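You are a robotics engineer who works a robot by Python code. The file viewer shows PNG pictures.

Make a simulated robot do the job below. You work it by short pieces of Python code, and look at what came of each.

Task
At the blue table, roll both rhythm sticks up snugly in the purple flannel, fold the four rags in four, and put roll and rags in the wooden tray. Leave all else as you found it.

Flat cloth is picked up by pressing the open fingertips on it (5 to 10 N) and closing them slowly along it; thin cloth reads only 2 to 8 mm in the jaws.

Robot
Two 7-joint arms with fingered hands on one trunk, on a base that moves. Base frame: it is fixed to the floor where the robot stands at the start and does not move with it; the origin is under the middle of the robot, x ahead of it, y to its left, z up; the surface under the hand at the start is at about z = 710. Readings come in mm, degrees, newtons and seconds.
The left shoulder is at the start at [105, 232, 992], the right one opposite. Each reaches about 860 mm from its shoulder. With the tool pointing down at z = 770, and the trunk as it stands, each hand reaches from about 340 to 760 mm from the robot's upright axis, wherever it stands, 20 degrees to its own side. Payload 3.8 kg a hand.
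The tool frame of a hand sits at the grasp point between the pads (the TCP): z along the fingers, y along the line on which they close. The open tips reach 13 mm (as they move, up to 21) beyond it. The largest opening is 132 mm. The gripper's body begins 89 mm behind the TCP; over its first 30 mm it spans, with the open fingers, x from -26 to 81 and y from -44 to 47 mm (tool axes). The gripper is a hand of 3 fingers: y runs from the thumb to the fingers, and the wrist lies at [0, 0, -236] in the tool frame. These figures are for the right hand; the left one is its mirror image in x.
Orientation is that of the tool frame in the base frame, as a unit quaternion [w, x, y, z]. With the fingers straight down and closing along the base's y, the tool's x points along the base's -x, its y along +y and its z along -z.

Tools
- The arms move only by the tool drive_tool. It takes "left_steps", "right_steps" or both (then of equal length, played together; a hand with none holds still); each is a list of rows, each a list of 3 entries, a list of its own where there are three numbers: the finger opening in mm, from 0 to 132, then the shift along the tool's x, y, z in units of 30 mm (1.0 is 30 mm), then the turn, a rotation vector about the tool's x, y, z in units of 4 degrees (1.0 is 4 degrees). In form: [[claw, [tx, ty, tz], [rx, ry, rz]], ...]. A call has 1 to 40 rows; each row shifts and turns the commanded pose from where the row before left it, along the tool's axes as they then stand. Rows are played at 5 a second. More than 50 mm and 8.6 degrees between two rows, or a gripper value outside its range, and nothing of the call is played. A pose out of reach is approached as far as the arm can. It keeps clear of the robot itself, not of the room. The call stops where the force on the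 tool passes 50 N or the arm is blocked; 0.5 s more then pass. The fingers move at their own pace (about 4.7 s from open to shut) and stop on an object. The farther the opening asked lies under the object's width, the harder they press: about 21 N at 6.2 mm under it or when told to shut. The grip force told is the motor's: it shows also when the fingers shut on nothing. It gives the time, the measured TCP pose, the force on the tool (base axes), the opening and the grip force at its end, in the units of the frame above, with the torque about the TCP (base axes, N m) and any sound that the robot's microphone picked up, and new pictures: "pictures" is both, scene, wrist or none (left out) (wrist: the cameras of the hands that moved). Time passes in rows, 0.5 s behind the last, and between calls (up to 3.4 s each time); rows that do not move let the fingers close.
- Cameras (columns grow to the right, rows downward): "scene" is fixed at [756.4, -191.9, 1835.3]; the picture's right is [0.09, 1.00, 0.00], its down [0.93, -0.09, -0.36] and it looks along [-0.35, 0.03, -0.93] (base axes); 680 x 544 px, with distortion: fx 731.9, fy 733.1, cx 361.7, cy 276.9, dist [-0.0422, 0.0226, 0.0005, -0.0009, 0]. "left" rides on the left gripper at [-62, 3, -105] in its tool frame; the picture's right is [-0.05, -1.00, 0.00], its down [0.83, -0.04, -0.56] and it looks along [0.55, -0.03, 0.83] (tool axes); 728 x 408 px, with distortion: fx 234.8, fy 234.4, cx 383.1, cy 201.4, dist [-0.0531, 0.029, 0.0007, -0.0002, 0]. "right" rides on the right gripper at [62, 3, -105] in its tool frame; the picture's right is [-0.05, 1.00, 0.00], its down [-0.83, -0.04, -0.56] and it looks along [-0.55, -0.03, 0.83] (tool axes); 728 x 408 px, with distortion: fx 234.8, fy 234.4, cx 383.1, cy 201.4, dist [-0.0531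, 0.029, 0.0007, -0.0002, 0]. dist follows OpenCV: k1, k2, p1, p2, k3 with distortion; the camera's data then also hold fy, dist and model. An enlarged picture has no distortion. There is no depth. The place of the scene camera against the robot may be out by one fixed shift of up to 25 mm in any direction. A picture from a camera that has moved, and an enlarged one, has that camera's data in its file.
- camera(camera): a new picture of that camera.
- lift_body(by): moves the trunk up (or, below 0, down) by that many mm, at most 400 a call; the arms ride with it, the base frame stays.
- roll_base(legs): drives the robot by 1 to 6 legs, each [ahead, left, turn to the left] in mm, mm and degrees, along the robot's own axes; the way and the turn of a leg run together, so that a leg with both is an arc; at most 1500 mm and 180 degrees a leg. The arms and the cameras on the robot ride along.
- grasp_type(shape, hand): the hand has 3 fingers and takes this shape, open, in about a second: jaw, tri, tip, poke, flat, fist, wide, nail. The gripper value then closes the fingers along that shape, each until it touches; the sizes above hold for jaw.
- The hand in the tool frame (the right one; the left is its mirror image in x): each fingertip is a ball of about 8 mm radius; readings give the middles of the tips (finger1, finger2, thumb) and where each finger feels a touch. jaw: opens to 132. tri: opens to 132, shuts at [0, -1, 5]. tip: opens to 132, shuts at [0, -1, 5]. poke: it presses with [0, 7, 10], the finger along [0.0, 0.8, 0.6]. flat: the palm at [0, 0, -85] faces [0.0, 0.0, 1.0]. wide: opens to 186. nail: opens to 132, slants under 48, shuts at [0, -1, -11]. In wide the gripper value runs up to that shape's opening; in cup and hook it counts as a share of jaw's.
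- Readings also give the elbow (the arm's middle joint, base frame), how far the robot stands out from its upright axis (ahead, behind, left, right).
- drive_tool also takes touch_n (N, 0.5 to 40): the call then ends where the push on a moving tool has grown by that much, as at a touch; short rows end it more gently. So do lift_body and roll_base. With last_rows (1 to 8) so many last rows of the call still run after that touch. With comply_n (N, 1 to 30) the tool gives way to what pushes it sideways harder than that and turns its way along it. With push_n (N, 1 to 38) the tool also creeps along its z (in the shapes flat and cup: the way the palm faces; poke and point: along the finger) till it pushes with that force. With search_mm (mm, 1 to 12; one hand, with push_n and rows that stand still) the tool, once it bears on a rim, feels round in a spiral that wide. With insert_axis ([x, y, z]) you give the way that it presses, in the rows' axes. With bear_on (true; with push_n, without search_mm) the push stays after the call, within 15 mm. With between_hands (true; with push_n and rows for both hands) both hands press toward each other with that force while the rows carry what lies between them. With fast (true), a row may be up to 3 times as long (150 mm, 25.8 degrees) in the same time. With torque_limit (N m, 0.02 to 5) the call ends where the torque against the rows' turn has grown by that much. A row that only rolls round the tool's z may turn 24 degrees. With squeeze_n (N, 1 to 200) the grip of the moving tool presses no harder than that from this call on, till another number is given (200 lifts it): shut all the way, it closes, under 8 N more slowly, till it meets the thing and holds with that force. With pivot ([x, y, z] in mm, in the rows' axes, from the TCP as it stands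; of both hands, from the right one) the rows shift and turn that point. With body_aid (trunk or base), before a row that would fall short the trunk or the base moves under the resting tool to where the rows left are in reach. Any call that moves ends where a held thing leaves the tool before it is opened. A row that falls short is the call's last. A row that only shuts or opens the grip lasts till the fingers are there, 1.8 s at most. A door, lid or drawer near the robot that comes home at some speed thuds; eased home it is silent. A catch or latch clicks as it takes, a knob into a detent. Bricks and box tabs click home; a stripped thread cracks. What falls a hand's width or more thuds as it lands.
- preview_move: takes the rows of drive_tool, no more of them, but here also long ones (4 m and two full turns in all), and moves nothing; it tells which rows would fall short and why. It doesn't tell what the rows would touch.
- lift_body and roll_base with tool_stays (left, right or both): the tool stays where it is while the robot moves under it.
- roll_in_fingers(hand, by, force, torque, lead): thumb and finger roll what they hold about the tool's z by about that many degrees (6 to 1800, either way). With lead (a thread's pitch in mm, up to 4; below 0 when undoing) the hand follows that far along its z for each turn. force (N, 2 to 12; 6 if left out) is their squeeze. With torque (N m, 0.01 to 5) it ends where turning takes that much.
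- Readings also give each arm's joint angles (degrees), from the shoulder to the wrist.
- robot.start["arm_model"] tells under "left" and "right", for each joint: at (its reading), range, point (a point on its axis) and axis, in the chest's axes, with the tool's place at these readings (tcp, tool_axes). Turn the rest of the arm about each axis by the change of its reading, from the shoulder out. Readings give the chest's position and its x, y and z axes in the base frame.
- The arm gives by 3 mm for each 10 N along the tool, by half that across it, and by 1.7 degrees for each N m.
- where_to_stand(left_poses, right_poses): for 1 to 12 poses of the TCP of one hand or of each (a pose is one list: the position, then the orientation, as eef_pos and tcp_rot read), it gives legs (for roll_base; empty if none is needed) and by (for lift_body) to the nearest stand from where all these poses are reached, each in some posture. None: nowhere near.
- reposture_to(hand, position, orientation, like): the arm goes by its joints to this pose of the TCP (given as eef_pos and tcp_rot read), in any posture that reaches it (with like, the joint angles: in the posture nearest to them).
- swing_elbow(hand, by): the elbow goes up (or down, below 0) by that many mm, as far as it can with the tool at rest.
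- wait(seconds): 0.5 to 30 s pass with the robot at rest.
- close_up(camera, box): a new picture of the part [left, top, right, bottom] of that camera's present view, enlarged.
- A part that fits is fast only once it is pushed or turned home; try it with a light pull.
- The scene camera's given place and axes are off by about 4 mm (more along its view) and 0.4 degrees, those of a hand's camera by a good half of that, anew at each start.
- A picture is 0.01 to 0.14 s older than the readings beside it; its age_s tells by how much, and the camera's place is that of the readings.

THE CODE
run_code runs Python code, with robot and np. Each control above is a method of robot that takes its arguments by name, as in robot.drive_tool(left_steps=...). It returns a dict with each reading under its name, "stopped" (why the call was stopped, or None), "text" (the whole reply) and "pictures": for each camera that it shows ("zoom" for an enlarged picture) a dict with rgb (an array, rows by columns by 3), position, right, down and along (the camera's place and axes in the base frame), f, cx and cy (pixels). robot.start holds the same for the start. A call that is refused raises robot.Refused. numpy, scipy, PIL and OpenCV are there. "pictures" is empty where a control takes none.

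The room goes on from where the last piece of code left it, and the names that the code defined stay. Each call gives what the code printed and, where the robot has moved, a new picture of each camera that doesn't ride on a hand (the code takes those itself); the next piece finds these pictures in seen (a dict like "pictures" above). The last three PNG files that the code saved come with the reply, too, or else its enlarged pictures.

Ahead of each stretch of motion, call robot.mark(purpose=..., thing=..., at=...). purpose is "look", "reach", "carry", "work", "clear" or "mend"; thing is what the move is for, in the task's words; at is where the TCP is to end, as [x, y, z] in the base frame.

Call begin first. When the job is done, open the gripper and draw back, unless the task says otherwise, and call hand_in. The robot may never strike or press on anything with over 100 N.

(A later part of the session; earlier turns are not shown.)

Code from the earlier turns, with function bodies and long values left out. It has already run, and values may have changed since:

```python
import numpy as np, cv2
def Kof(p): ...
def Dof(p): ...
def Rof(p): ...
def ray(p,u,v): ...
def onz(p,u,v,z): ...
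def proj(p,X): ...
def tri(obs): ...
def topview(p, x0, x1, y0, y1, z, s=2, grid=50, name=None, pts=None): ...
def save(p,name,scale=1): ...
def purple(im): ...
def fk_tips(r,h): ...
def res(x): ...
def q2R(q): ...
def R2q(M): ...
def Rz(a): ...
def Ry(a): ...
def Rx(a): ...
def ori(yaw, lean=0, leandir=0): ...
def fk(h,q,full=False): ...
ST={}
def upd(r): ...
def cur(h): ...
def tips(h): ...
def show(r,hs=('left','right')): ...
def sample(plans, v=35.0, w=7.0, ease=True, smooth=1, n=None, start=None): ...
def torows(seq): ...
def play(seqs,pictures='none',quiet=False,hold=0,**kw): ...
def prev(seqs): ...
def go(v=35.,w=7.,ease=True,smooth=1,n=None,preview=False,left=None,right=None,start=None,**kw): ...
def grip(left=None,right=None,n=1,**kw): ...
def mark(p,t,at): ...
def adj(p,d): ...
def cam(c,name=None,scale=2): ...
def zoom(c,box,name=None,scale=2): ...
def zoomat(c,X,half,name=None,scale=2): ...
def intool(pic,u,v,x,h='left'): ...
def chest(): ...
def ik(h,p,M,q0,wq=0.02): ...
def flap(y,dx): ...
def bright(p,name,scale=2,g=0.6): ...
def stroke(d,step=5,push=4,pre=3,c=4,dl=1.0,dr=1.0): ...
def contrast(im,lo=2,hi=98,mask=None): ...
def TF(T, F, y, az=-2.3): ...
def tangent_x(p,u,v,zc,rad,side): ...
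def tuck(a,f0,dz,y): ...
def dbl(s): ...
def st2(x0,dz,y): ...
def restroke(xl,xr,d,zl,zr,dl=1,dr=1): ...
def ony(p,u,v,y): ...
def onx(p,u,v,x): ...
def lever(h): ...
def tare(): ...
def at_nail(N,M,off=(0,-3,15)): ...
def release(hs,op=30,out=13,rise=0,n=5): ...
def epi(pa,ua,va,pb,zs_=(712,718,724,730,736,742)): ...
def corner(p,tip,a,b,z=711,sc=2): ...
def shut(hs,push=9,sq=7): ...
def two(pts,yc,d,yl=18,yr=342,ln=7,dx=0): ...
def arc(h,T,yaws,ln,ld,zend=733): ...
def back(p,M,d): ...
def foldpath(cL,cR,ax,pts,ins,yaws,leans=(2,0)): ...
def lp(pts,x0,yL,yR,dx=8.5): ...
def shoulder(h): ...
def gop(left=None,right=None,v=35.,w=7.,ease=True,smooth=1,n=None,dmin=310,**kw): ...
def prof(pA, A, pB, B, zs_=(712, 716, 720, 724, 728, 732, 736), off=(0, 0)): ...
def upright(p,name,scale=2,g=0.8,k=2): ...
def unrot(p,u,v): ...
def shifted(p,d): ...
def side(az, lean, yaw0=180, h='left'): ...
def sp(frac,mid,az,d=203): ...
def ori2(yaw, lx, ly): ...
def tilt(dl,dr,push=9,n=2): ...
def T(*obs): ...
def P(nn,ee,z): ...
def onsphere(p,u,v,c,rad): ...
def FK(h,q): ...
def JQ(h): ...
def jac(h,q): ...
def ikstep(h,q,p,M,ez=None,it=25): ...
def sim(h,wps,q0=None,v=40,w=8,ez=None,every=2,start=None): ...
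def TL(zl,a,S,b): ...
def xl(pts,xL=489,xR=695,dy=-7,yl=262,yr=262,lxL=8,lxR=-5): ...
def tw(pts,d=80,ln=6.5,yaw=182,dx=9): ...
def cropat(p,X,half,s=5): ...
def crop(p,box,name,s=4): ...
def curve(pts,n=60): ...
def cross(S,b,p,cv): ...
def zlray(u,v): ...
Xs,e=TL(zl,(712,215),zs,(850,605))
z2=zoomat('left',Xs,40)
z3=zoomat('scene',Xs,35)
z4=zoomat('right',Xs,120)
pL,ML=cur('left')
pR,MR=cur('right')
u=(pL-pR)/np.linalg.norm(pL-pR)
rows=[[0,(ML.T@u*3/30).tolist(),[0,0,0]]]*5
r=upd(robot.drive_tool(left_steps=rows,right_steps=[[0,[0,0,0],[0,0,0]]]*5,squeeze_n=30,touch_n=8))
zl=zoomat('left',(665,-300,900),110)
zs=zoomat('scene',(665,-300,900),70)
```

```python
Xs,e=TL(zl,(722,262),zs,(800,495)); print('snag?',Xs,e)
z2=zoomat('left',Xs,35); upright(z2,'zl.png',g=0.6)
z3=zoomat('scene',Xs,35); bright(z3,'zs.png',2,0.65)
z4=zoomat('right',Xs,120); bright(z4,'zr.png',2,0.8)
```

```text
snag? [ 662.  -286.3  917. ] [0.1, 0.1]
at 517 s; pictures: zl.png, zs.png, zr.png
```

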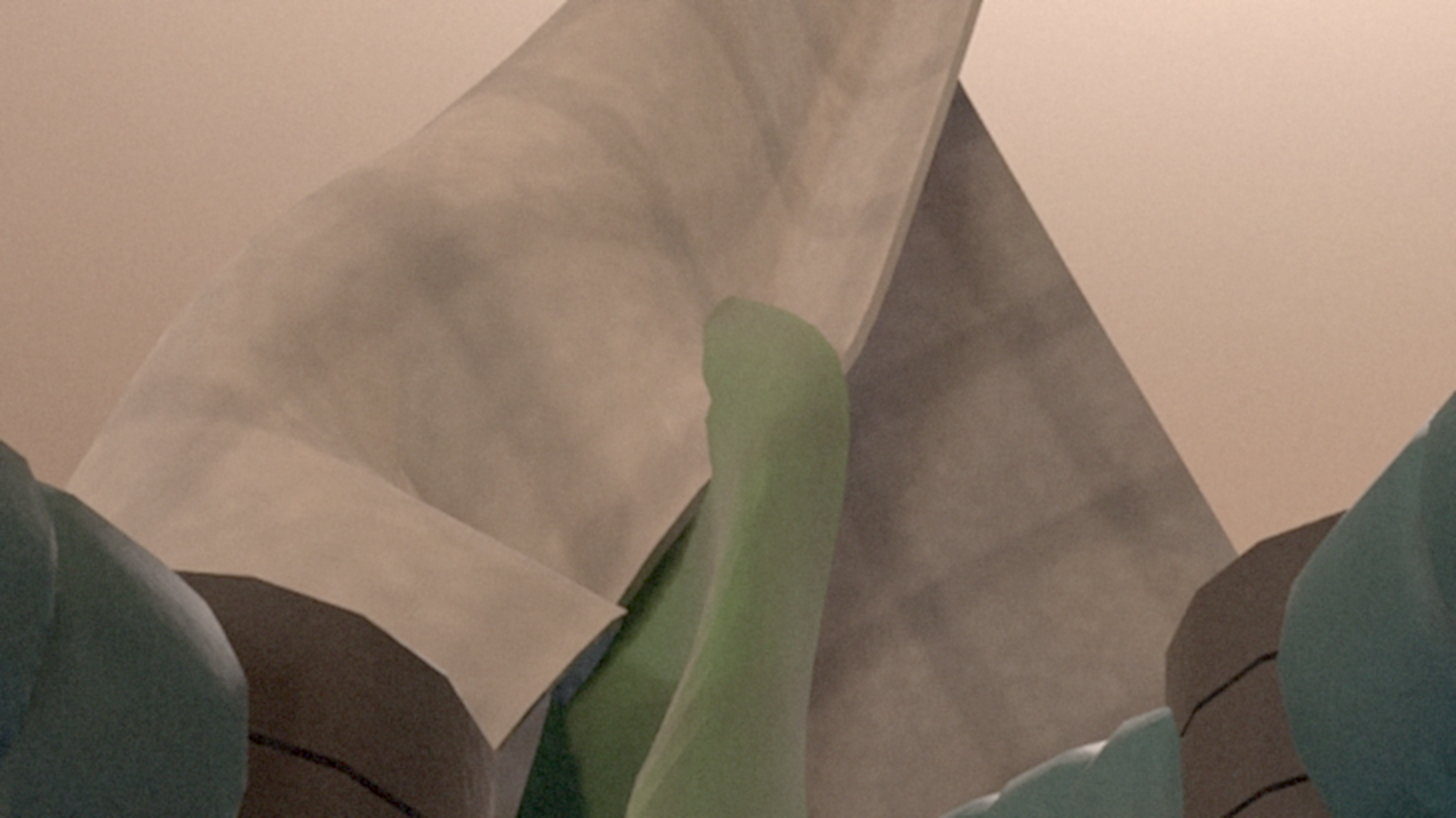

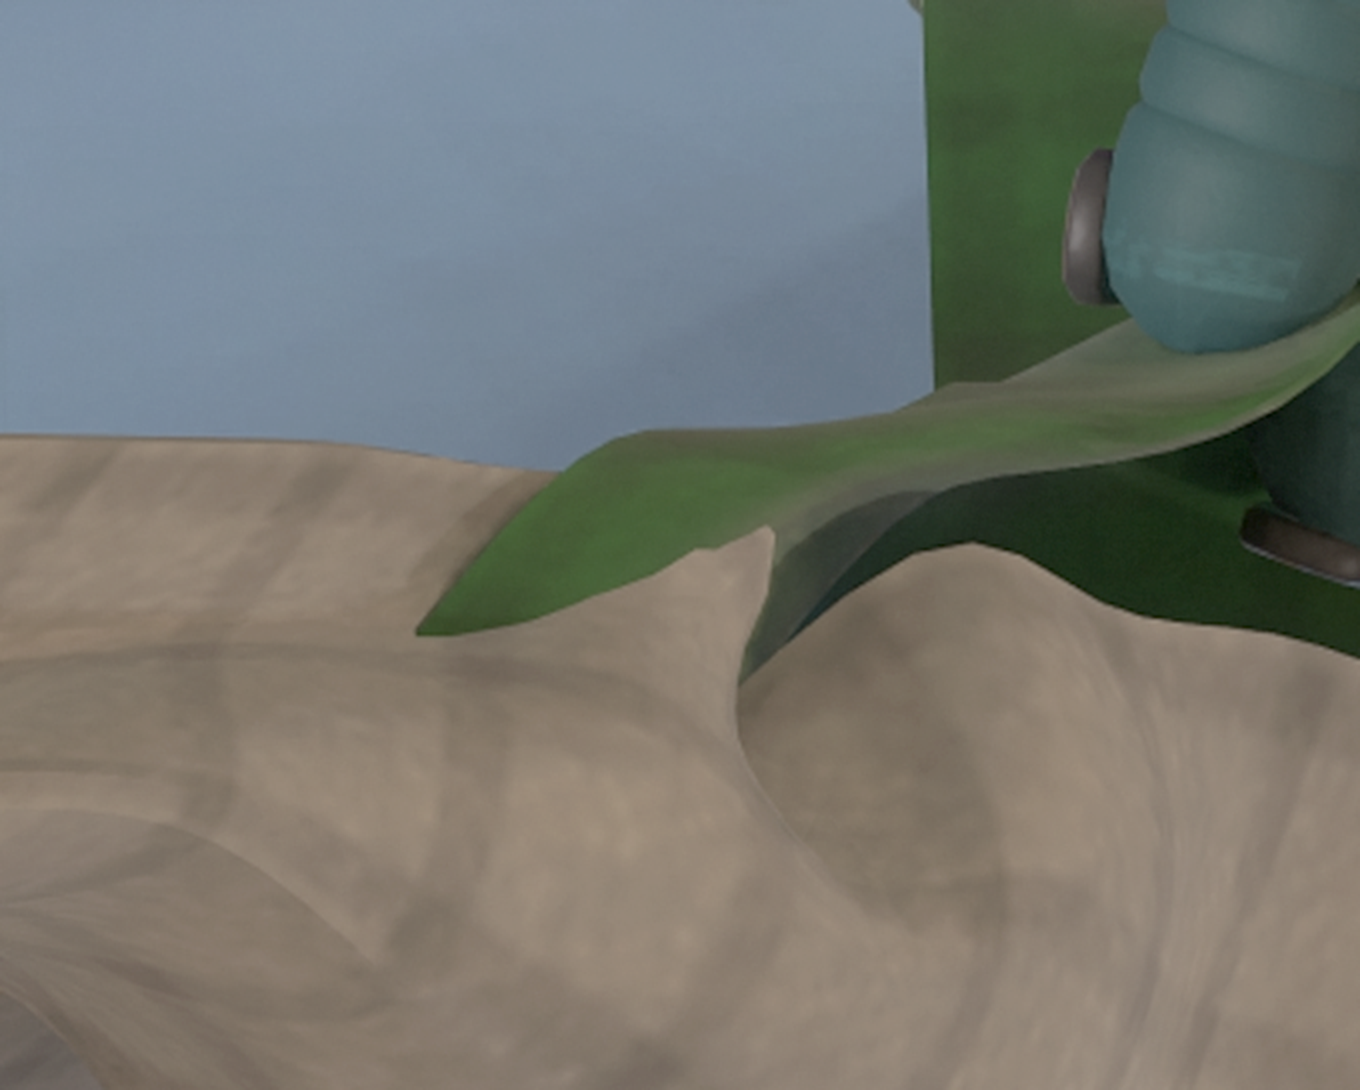

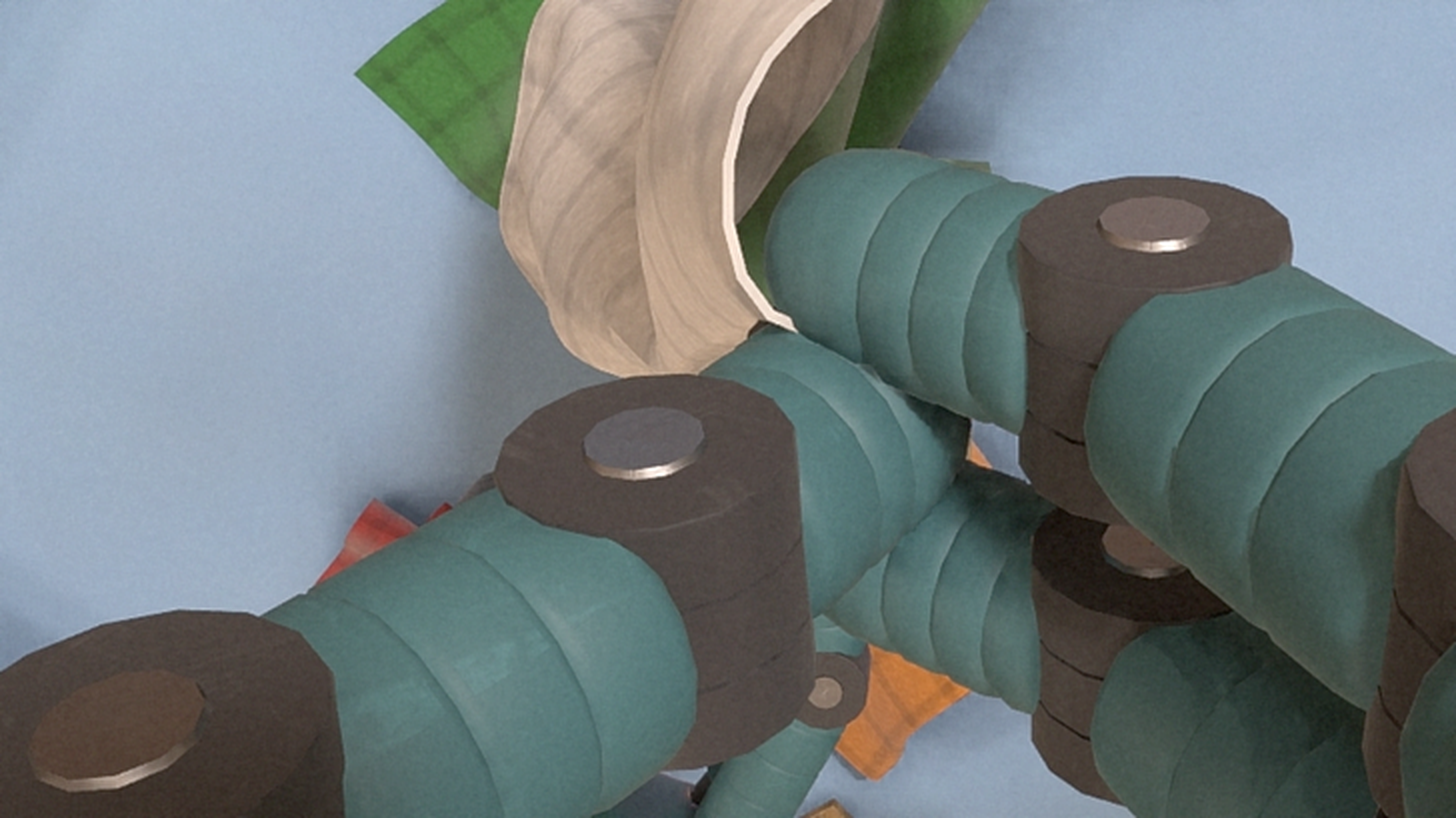

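```python
pL,ML=cur('left'); pR,MR=cur('right')
def sroll(az,lean,roll): return side(az,lean)@Rz(roll)
L=[(pL-38*u,ML,0,14),((625,-305,950),sroll(285,80,-35),0,25),((590,-345,1015),sroll(282,84,-88),0,25)]
R_=[(pR,MR,0,14),((705,-378,1050),ori(245,8,10),0,25),((745,-388,1025),ori(280,8,0),0,25)]
print(L[-1][1].round(2))
sim('left',L); sim('right',R_)
go(left=L,right=R_,preview=True)
```

```text
[[ 0.98 -0.01  0.21]
 [ 0.2  -0.11 -0.97]
 [ 0.03  0.99 -0.1 ]]
0 [102  73 -77 121   8   0 -16] elbow [461. 236. 971.] margin 23 j 4
2 [107  72 -79 120  10  -1 -15] elbow [468. 229. 986.] margin 23 j 4
4 [113  71 -82 121  15  -3 -10] elbow [ 475.  219. 1005.] margin 23 j 4
6 [117  70 -82 122  25  -4  -1] elbow [ 480.  212. 1019.] margin 21 j 4
8 [119  69 -80 123  34  -5   8] elbow [ 484.  205. 1028.] margin 21 j 4
10 [120  68 -78 123  43  -7  17] elbow [ 488.  198. 1031.] margin 20 j 4
12 [119  66 -73 124  50 -10  26] elbow [ 494.  192. 1026.] margin 20 j 4
14 [116  64 -66 124  55 -14  37] elbow [ 501.  183. 1011.] margin 19 j 4
15 [115  63 -64 124  56 -16  40] elbow [ 504.  180. 1006.] margin 19 j 4
0 [151  61 -77  78 -69 108  14] elbow [ 475. -582. 1161.] margin 6 j 6
2 [150  60 -77  76 -71 108   1] elbow [ 479. -579. 1156.] margin 6 j 6
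4 [148  59 -76  72 -74 108 -17] elbow [ 486. -574. 1150.] margin 6 j 6
6 [147  58 -76  69 -76 108 -35] elbow [ 492. -567. 1143.] margin 6 j 6
8 [145  56 -76  66 -78 108 -53] elbow [ 498. -561. 1137.] margin 7 j 6
9 [145  56 -76  64 -79 107 -57] elbow [ 500. -559. 1135.] margin 7 j 6
preview: every row is in reach
left fingertips at the last pose, as now bent (base frame): [[581.0, -352.0, 1013.0], [605.0, -347.0, 1015.0], [593.0, -346.0, 1002.0]]
right fingertips at the last pose, as now bent (base frame): [[758.0, -389.0, 1026.0], [734.0, -393.0, 1024.0], [745.0, -388.0, 1026.0]]
at 517 s; pictures: scene
```

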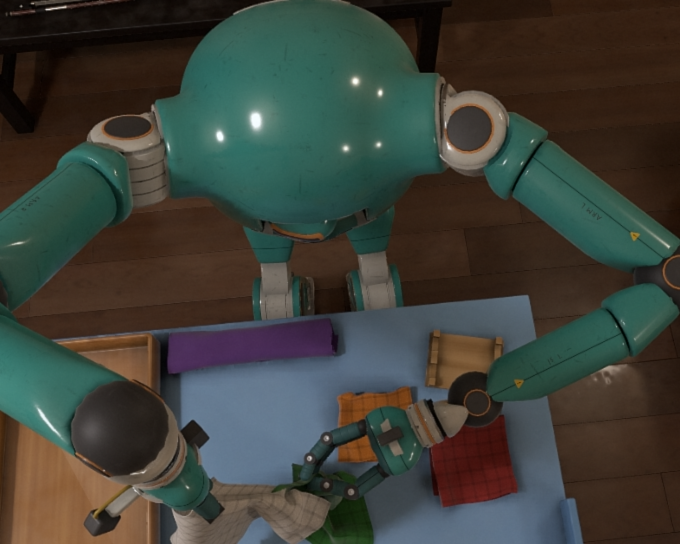

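```python
mark('mend','green rag',(590,-345,1015))
r=gop(left=L,right=R_)
pl=cam('left'); bright(pl,'l_now.png',2,0.8)
zs=zoomat('scene',(650,-350,1000),90); bright(zs,'zs.png',2,0.65)
pr=cam('right'); bright(pr,'r_now.png',2,0.8)
print(ST['left_elbow'])
```

```text
t 520.7 stopped: None
  left [ 591.4 -342.9 1009.9] yaw -92.5 z [ 0.21 -0.97 -0.11] F [0.8, -0.5, -0.5] gap 0.0 gf 21.0 q [114, 63, -64, 124, 56, -15, 40]
  right [ 745.1 -390.3 1028.8] yaw -80.6 z [ 0.14  0.   -0.99] F [-0.3, -0.7, 0.2] gap 0.0 gf 20.7 q [145, 56, -76, 64, -79, 107, -57]
  | left joints allow a turn about the tool's z of: [360.0, -200.0]
  | right joints allow a turn about the tool's z of: [230.0, -110.0]
  | stops so far: 2
  err left [ 1.4  2.1 -5.1] 0.5
  err right [ 0.1 -2.3  3.8] 0.5
[502.8, 181.9, 1005.0]
at 522 s; pictures: scene, l_now.png, zs.png, r_now.png
```

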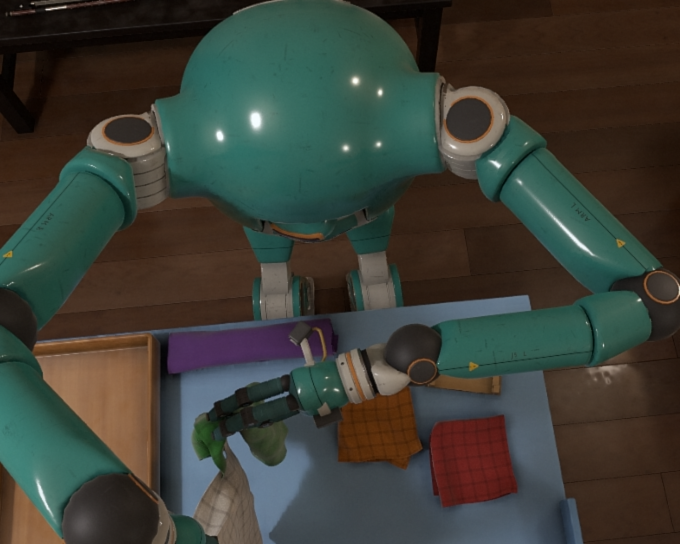

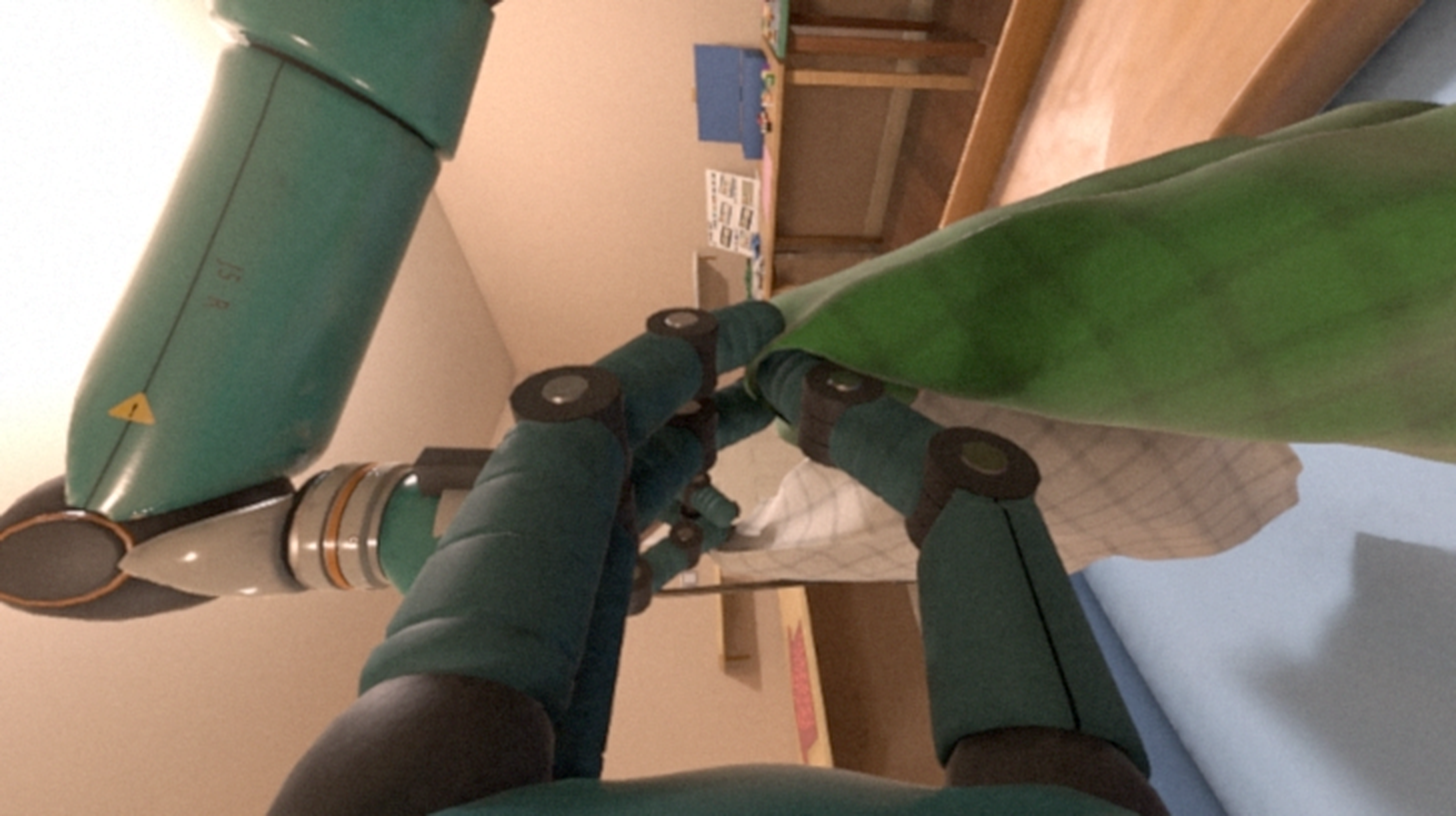

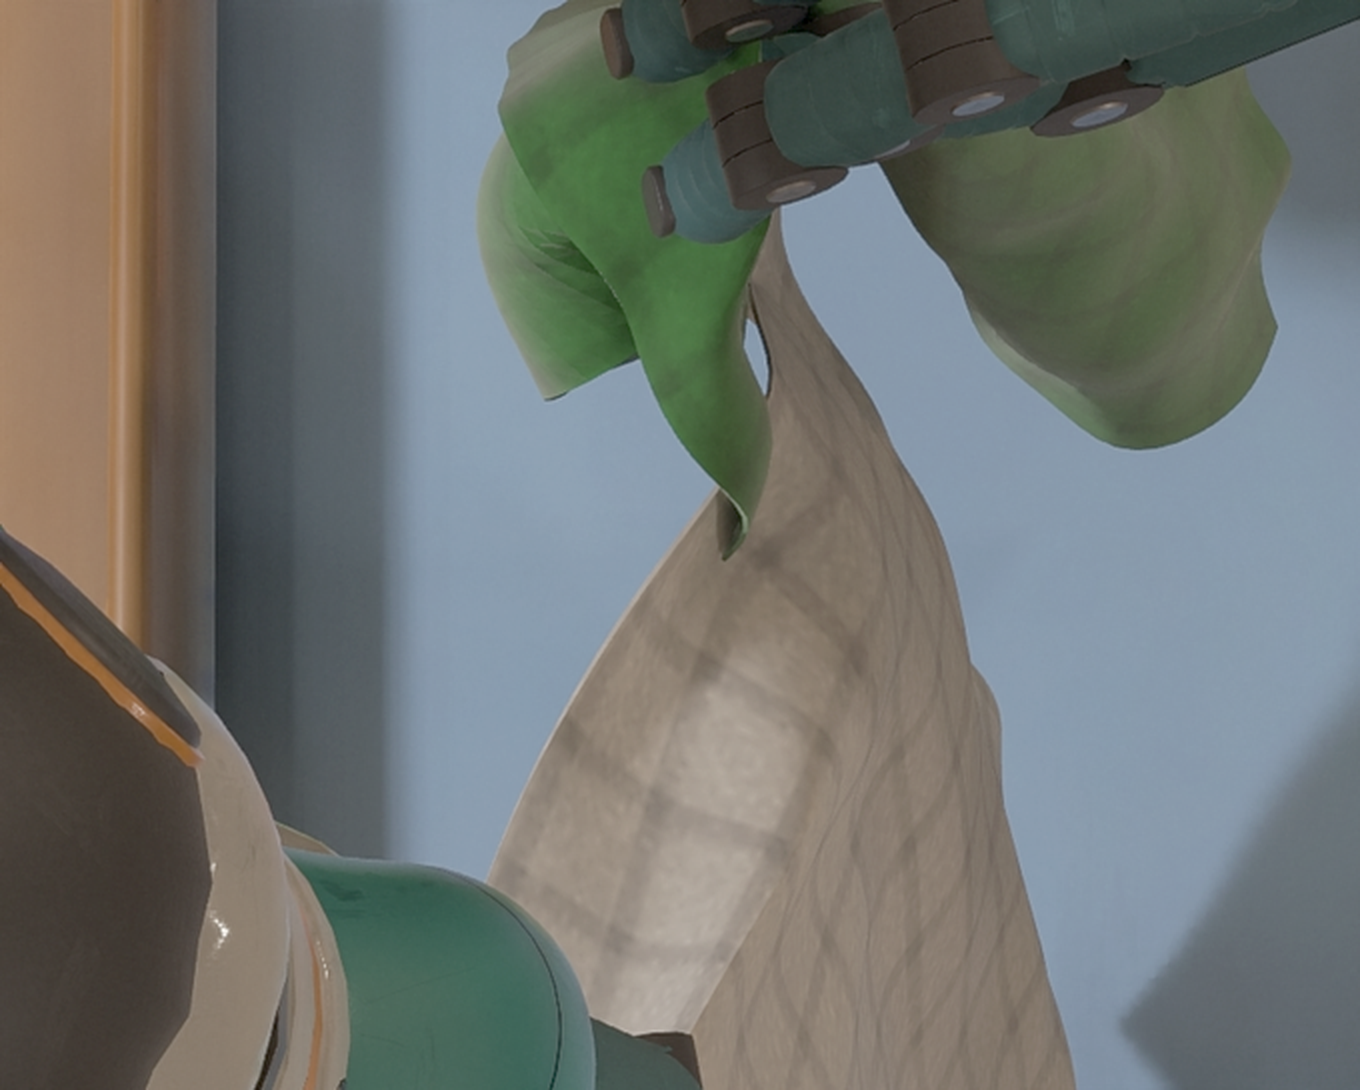

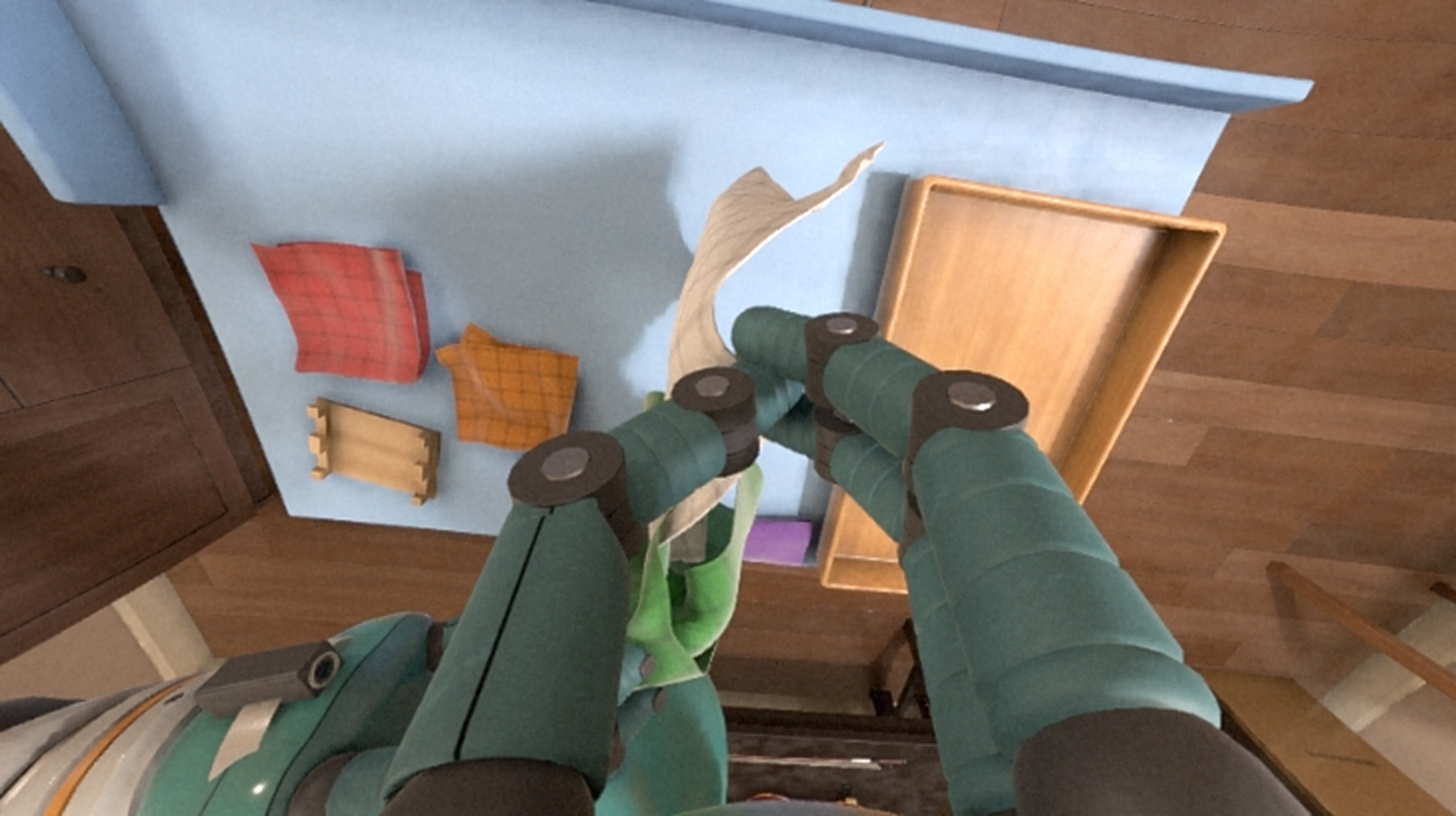

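```python
Xs=onz(zs,750/2,450/2,1000); print(Xs)
z3=zoomat('scene',Xs,30); bright(z3,'zs.png',2,0.65)
z4=zoom('right',[290,225,410,345]); bright(z4,'zr.png',2,0.9)
z2=zoom('left',[340,150,500,270]); bright(z2,'zl.png',2,0.7)
```

```text
[ 637.77137369 -341.23675081 1000.        ]
at 523 s; pictures: zs.png, zr.png, zl.png
```

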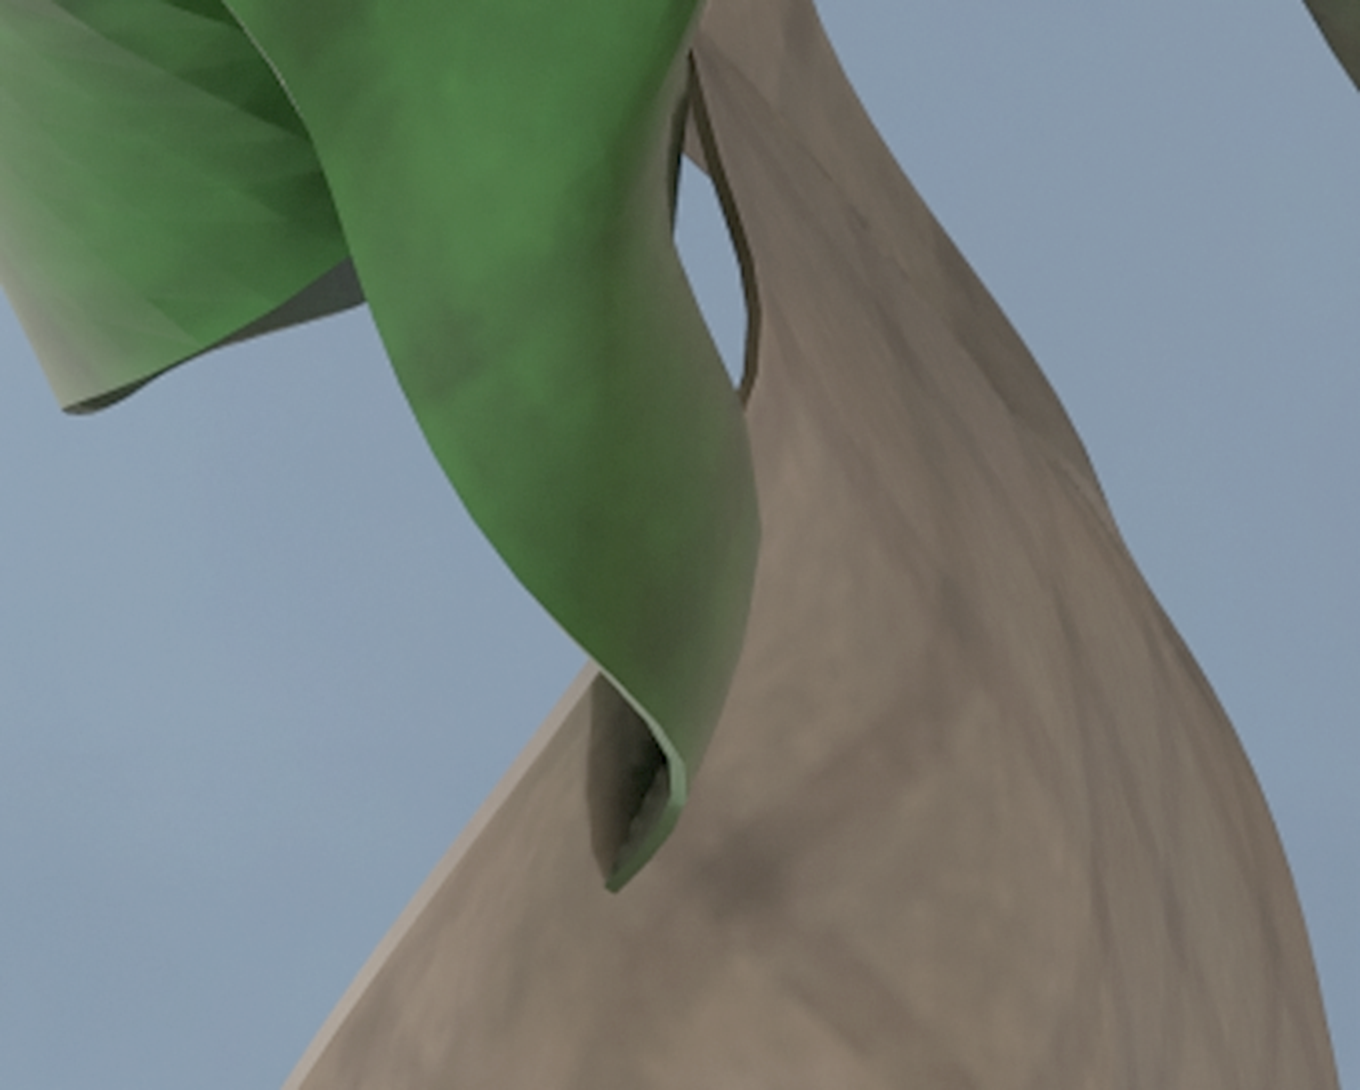

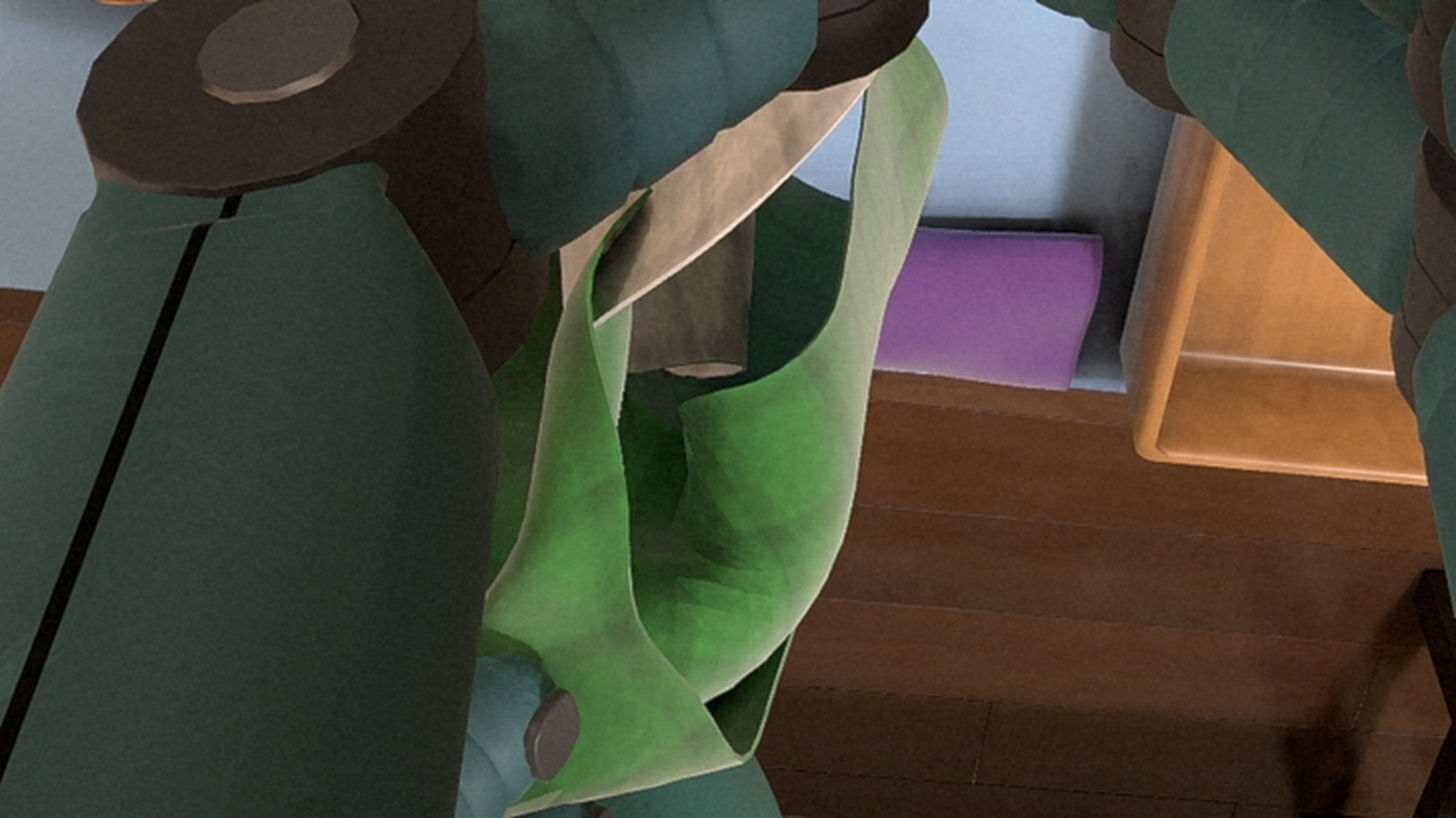

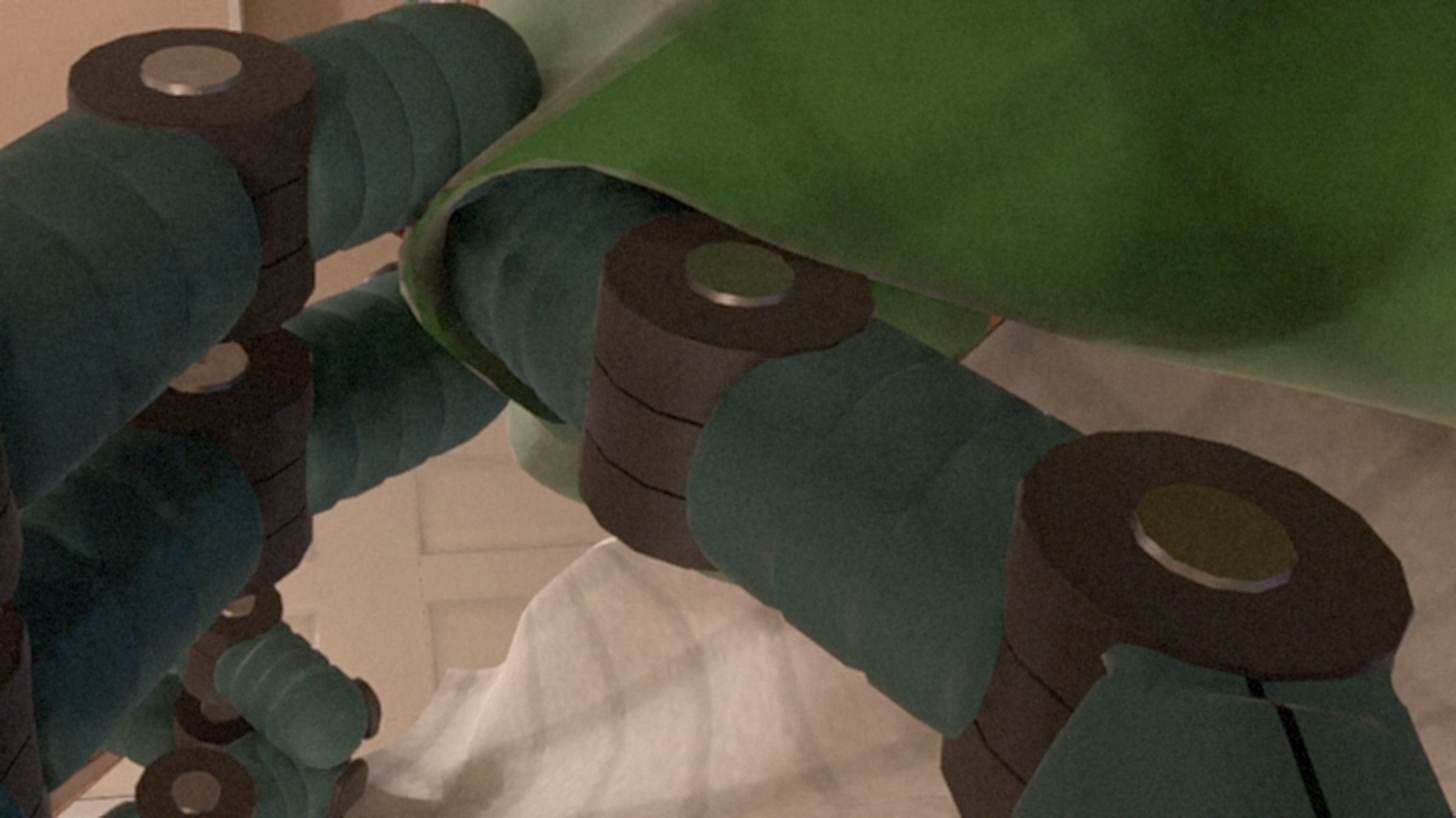

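```python
L=[((600,-385,935),sroll(284,70,-88),0,30),((603,-350,855),sroll(286,56,-88),0,25),((606,-300,795),sroll(288,44,-88),0,20),((608,-258,760),sroll(288,36,-88),0,15)]
R_=[((770,-410,945),ori(275,10,0),0,30),((778,-365,860),ori(272,10,0),0,25),((785,-310,795),ori(270,10,0),0,20),((785,-268,755),ori(270,10,0),0,15)]
sim('left',L); sim('right',R_)
go(left=L,right=R_,preview=True)
```

```text
0 [114  63 -64 124  56 -15  40] elbow [ 503.  182. 1005.] margin 19 j 4
2 [117  58 -69 122  57 -21  39] elbow [ 516.  157. 1009.] margin 21 j 4
4 [120  54 -74 119  60 -26  37] elbow [ 526.  134. 1015.] margin 24 j 4
6 [122  55 -80 120  64 -30  34] elbow [ 525.  135. 1021.] margin 24 j 4
8 [123  56 -84 120  68 -32  31] elbow [ 523.  139. 1025.] margin 24 j 4
10 [123  57 -87 120  71 -35  27] elbow [ 520.  145. 1028.] margin 24 j 4
12 [124  58 -89 120  75 -37  24] elbow [ 517.  150. 1030.] margin 24 j 4
14 [124  60 -91 119  78 -39  20] elbow [ 514.  155. 1031.] margin 24 j 4
15 [124  60 -92 119  79 -40  19] elbow [ 513.  158. 1031.] margin 24 j 4
0 [145  56 -76  64 -79 107 -57] elbow [ 499. -560. 1137.] margin 7 j 6
2 [141  59 -77  69 -80 102 -54] elbow [ 502. -577. 1117.] margin 12 j 6
4 [136  60 -78  73 -82  96 -50] elbow [ 506. -587. 1094.] margin 19 j 6
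6 [132  58 -79  75 -84  91 -46] elbow [ 516. -579. 1075.] margin 23 j 6
8 [130  54 -81  75 -86  87 -42] elbow [ 526. -566. 1058.] margin 27 j 6
10 [128  50 -82  74 -88  84 -39] elbow [ 535. -547. 1044.] margin 30 j 6
12 [126  46 -83  72 -89  82 -36] elbow [ 542. -527. 1030.] margin 32 j 6
14 [125  42 -83  70 -90  80 -35] elbow [ 547. -509. 1019.] margin 34 j 6
16 [124  39 -84  68 -91  79 -34] elbow [ 550. -494. 1010.] margin 35 j 6
preview: every row is in reach
left fingertips at the last pose, as now bent (base frame): [[598.0, -268.0, 757.0], [621.0, -260.0, 757.0], [607.0, -256.0, 753.0]]
right fingertips at the last pose, as now bent (base frame): [[797.0, -267.0, 753.0], [774.0, -269.0, 749.0], [785.0, -268.0, 753.0]]
at 523 s; pictures: scene
```

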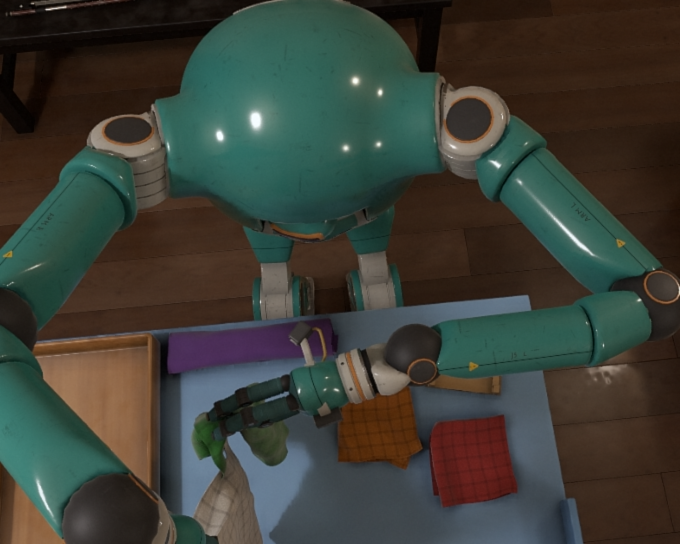

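```python
L[0]=((600,-362,935),sroll(284,70,-88),0,30); R_[0]=((770,-388,945),ori(275,10,0),0,30)
L[1]=((603,-338,855),sroll(286,56,-88),0,25); R_[1]=((778,-352,860),ori(272,10,0),0,25)
mark('mend','white rag',(785,-268,755))
r=gop(left=L,right=R_)
pl=cam('left'); bright(pl,'l_now.png',2,0.8)
zs=zoomat('scene',(640,-330,730),130); bright(zs,'zs.png',2,0.65)
pr=cam('right'); bright(pr,'r_now.png',2,0.8)
print(ST['left_elbow'],ST['right_elbow'])
```

```text
t 527.1 stopped: None
  left [ 607.5 -258.   760.3] yaw -74.5 z [ 0.18 -0.56 -0.81] F [0.2, -0.6, -0.2] gap 0.0 gf 21.1 q [123, 60, -90, 119, 80, -41, 18]
  right [ 784.9 -268.3  755. ] yaw -89.4 z [ 0.17 -0.   -0.99] F [-0.2, -0.6, 0.1] gap 0.0 gf 20.9 q [124, 39, -84, 68, -91, 80, -34]
  | left joints allow a turn about the tool's z of: [360.0, -160.0]
  | right joints allow a turn about the tool's z of: [200.0, -130.0]
  | stops so far: 2
[513.1, 158.9, 1027.1] [550.1, -494.0, 1010.1]
at 527 s; pictures: scene, l_now.png, zs.png, r_now.png
```

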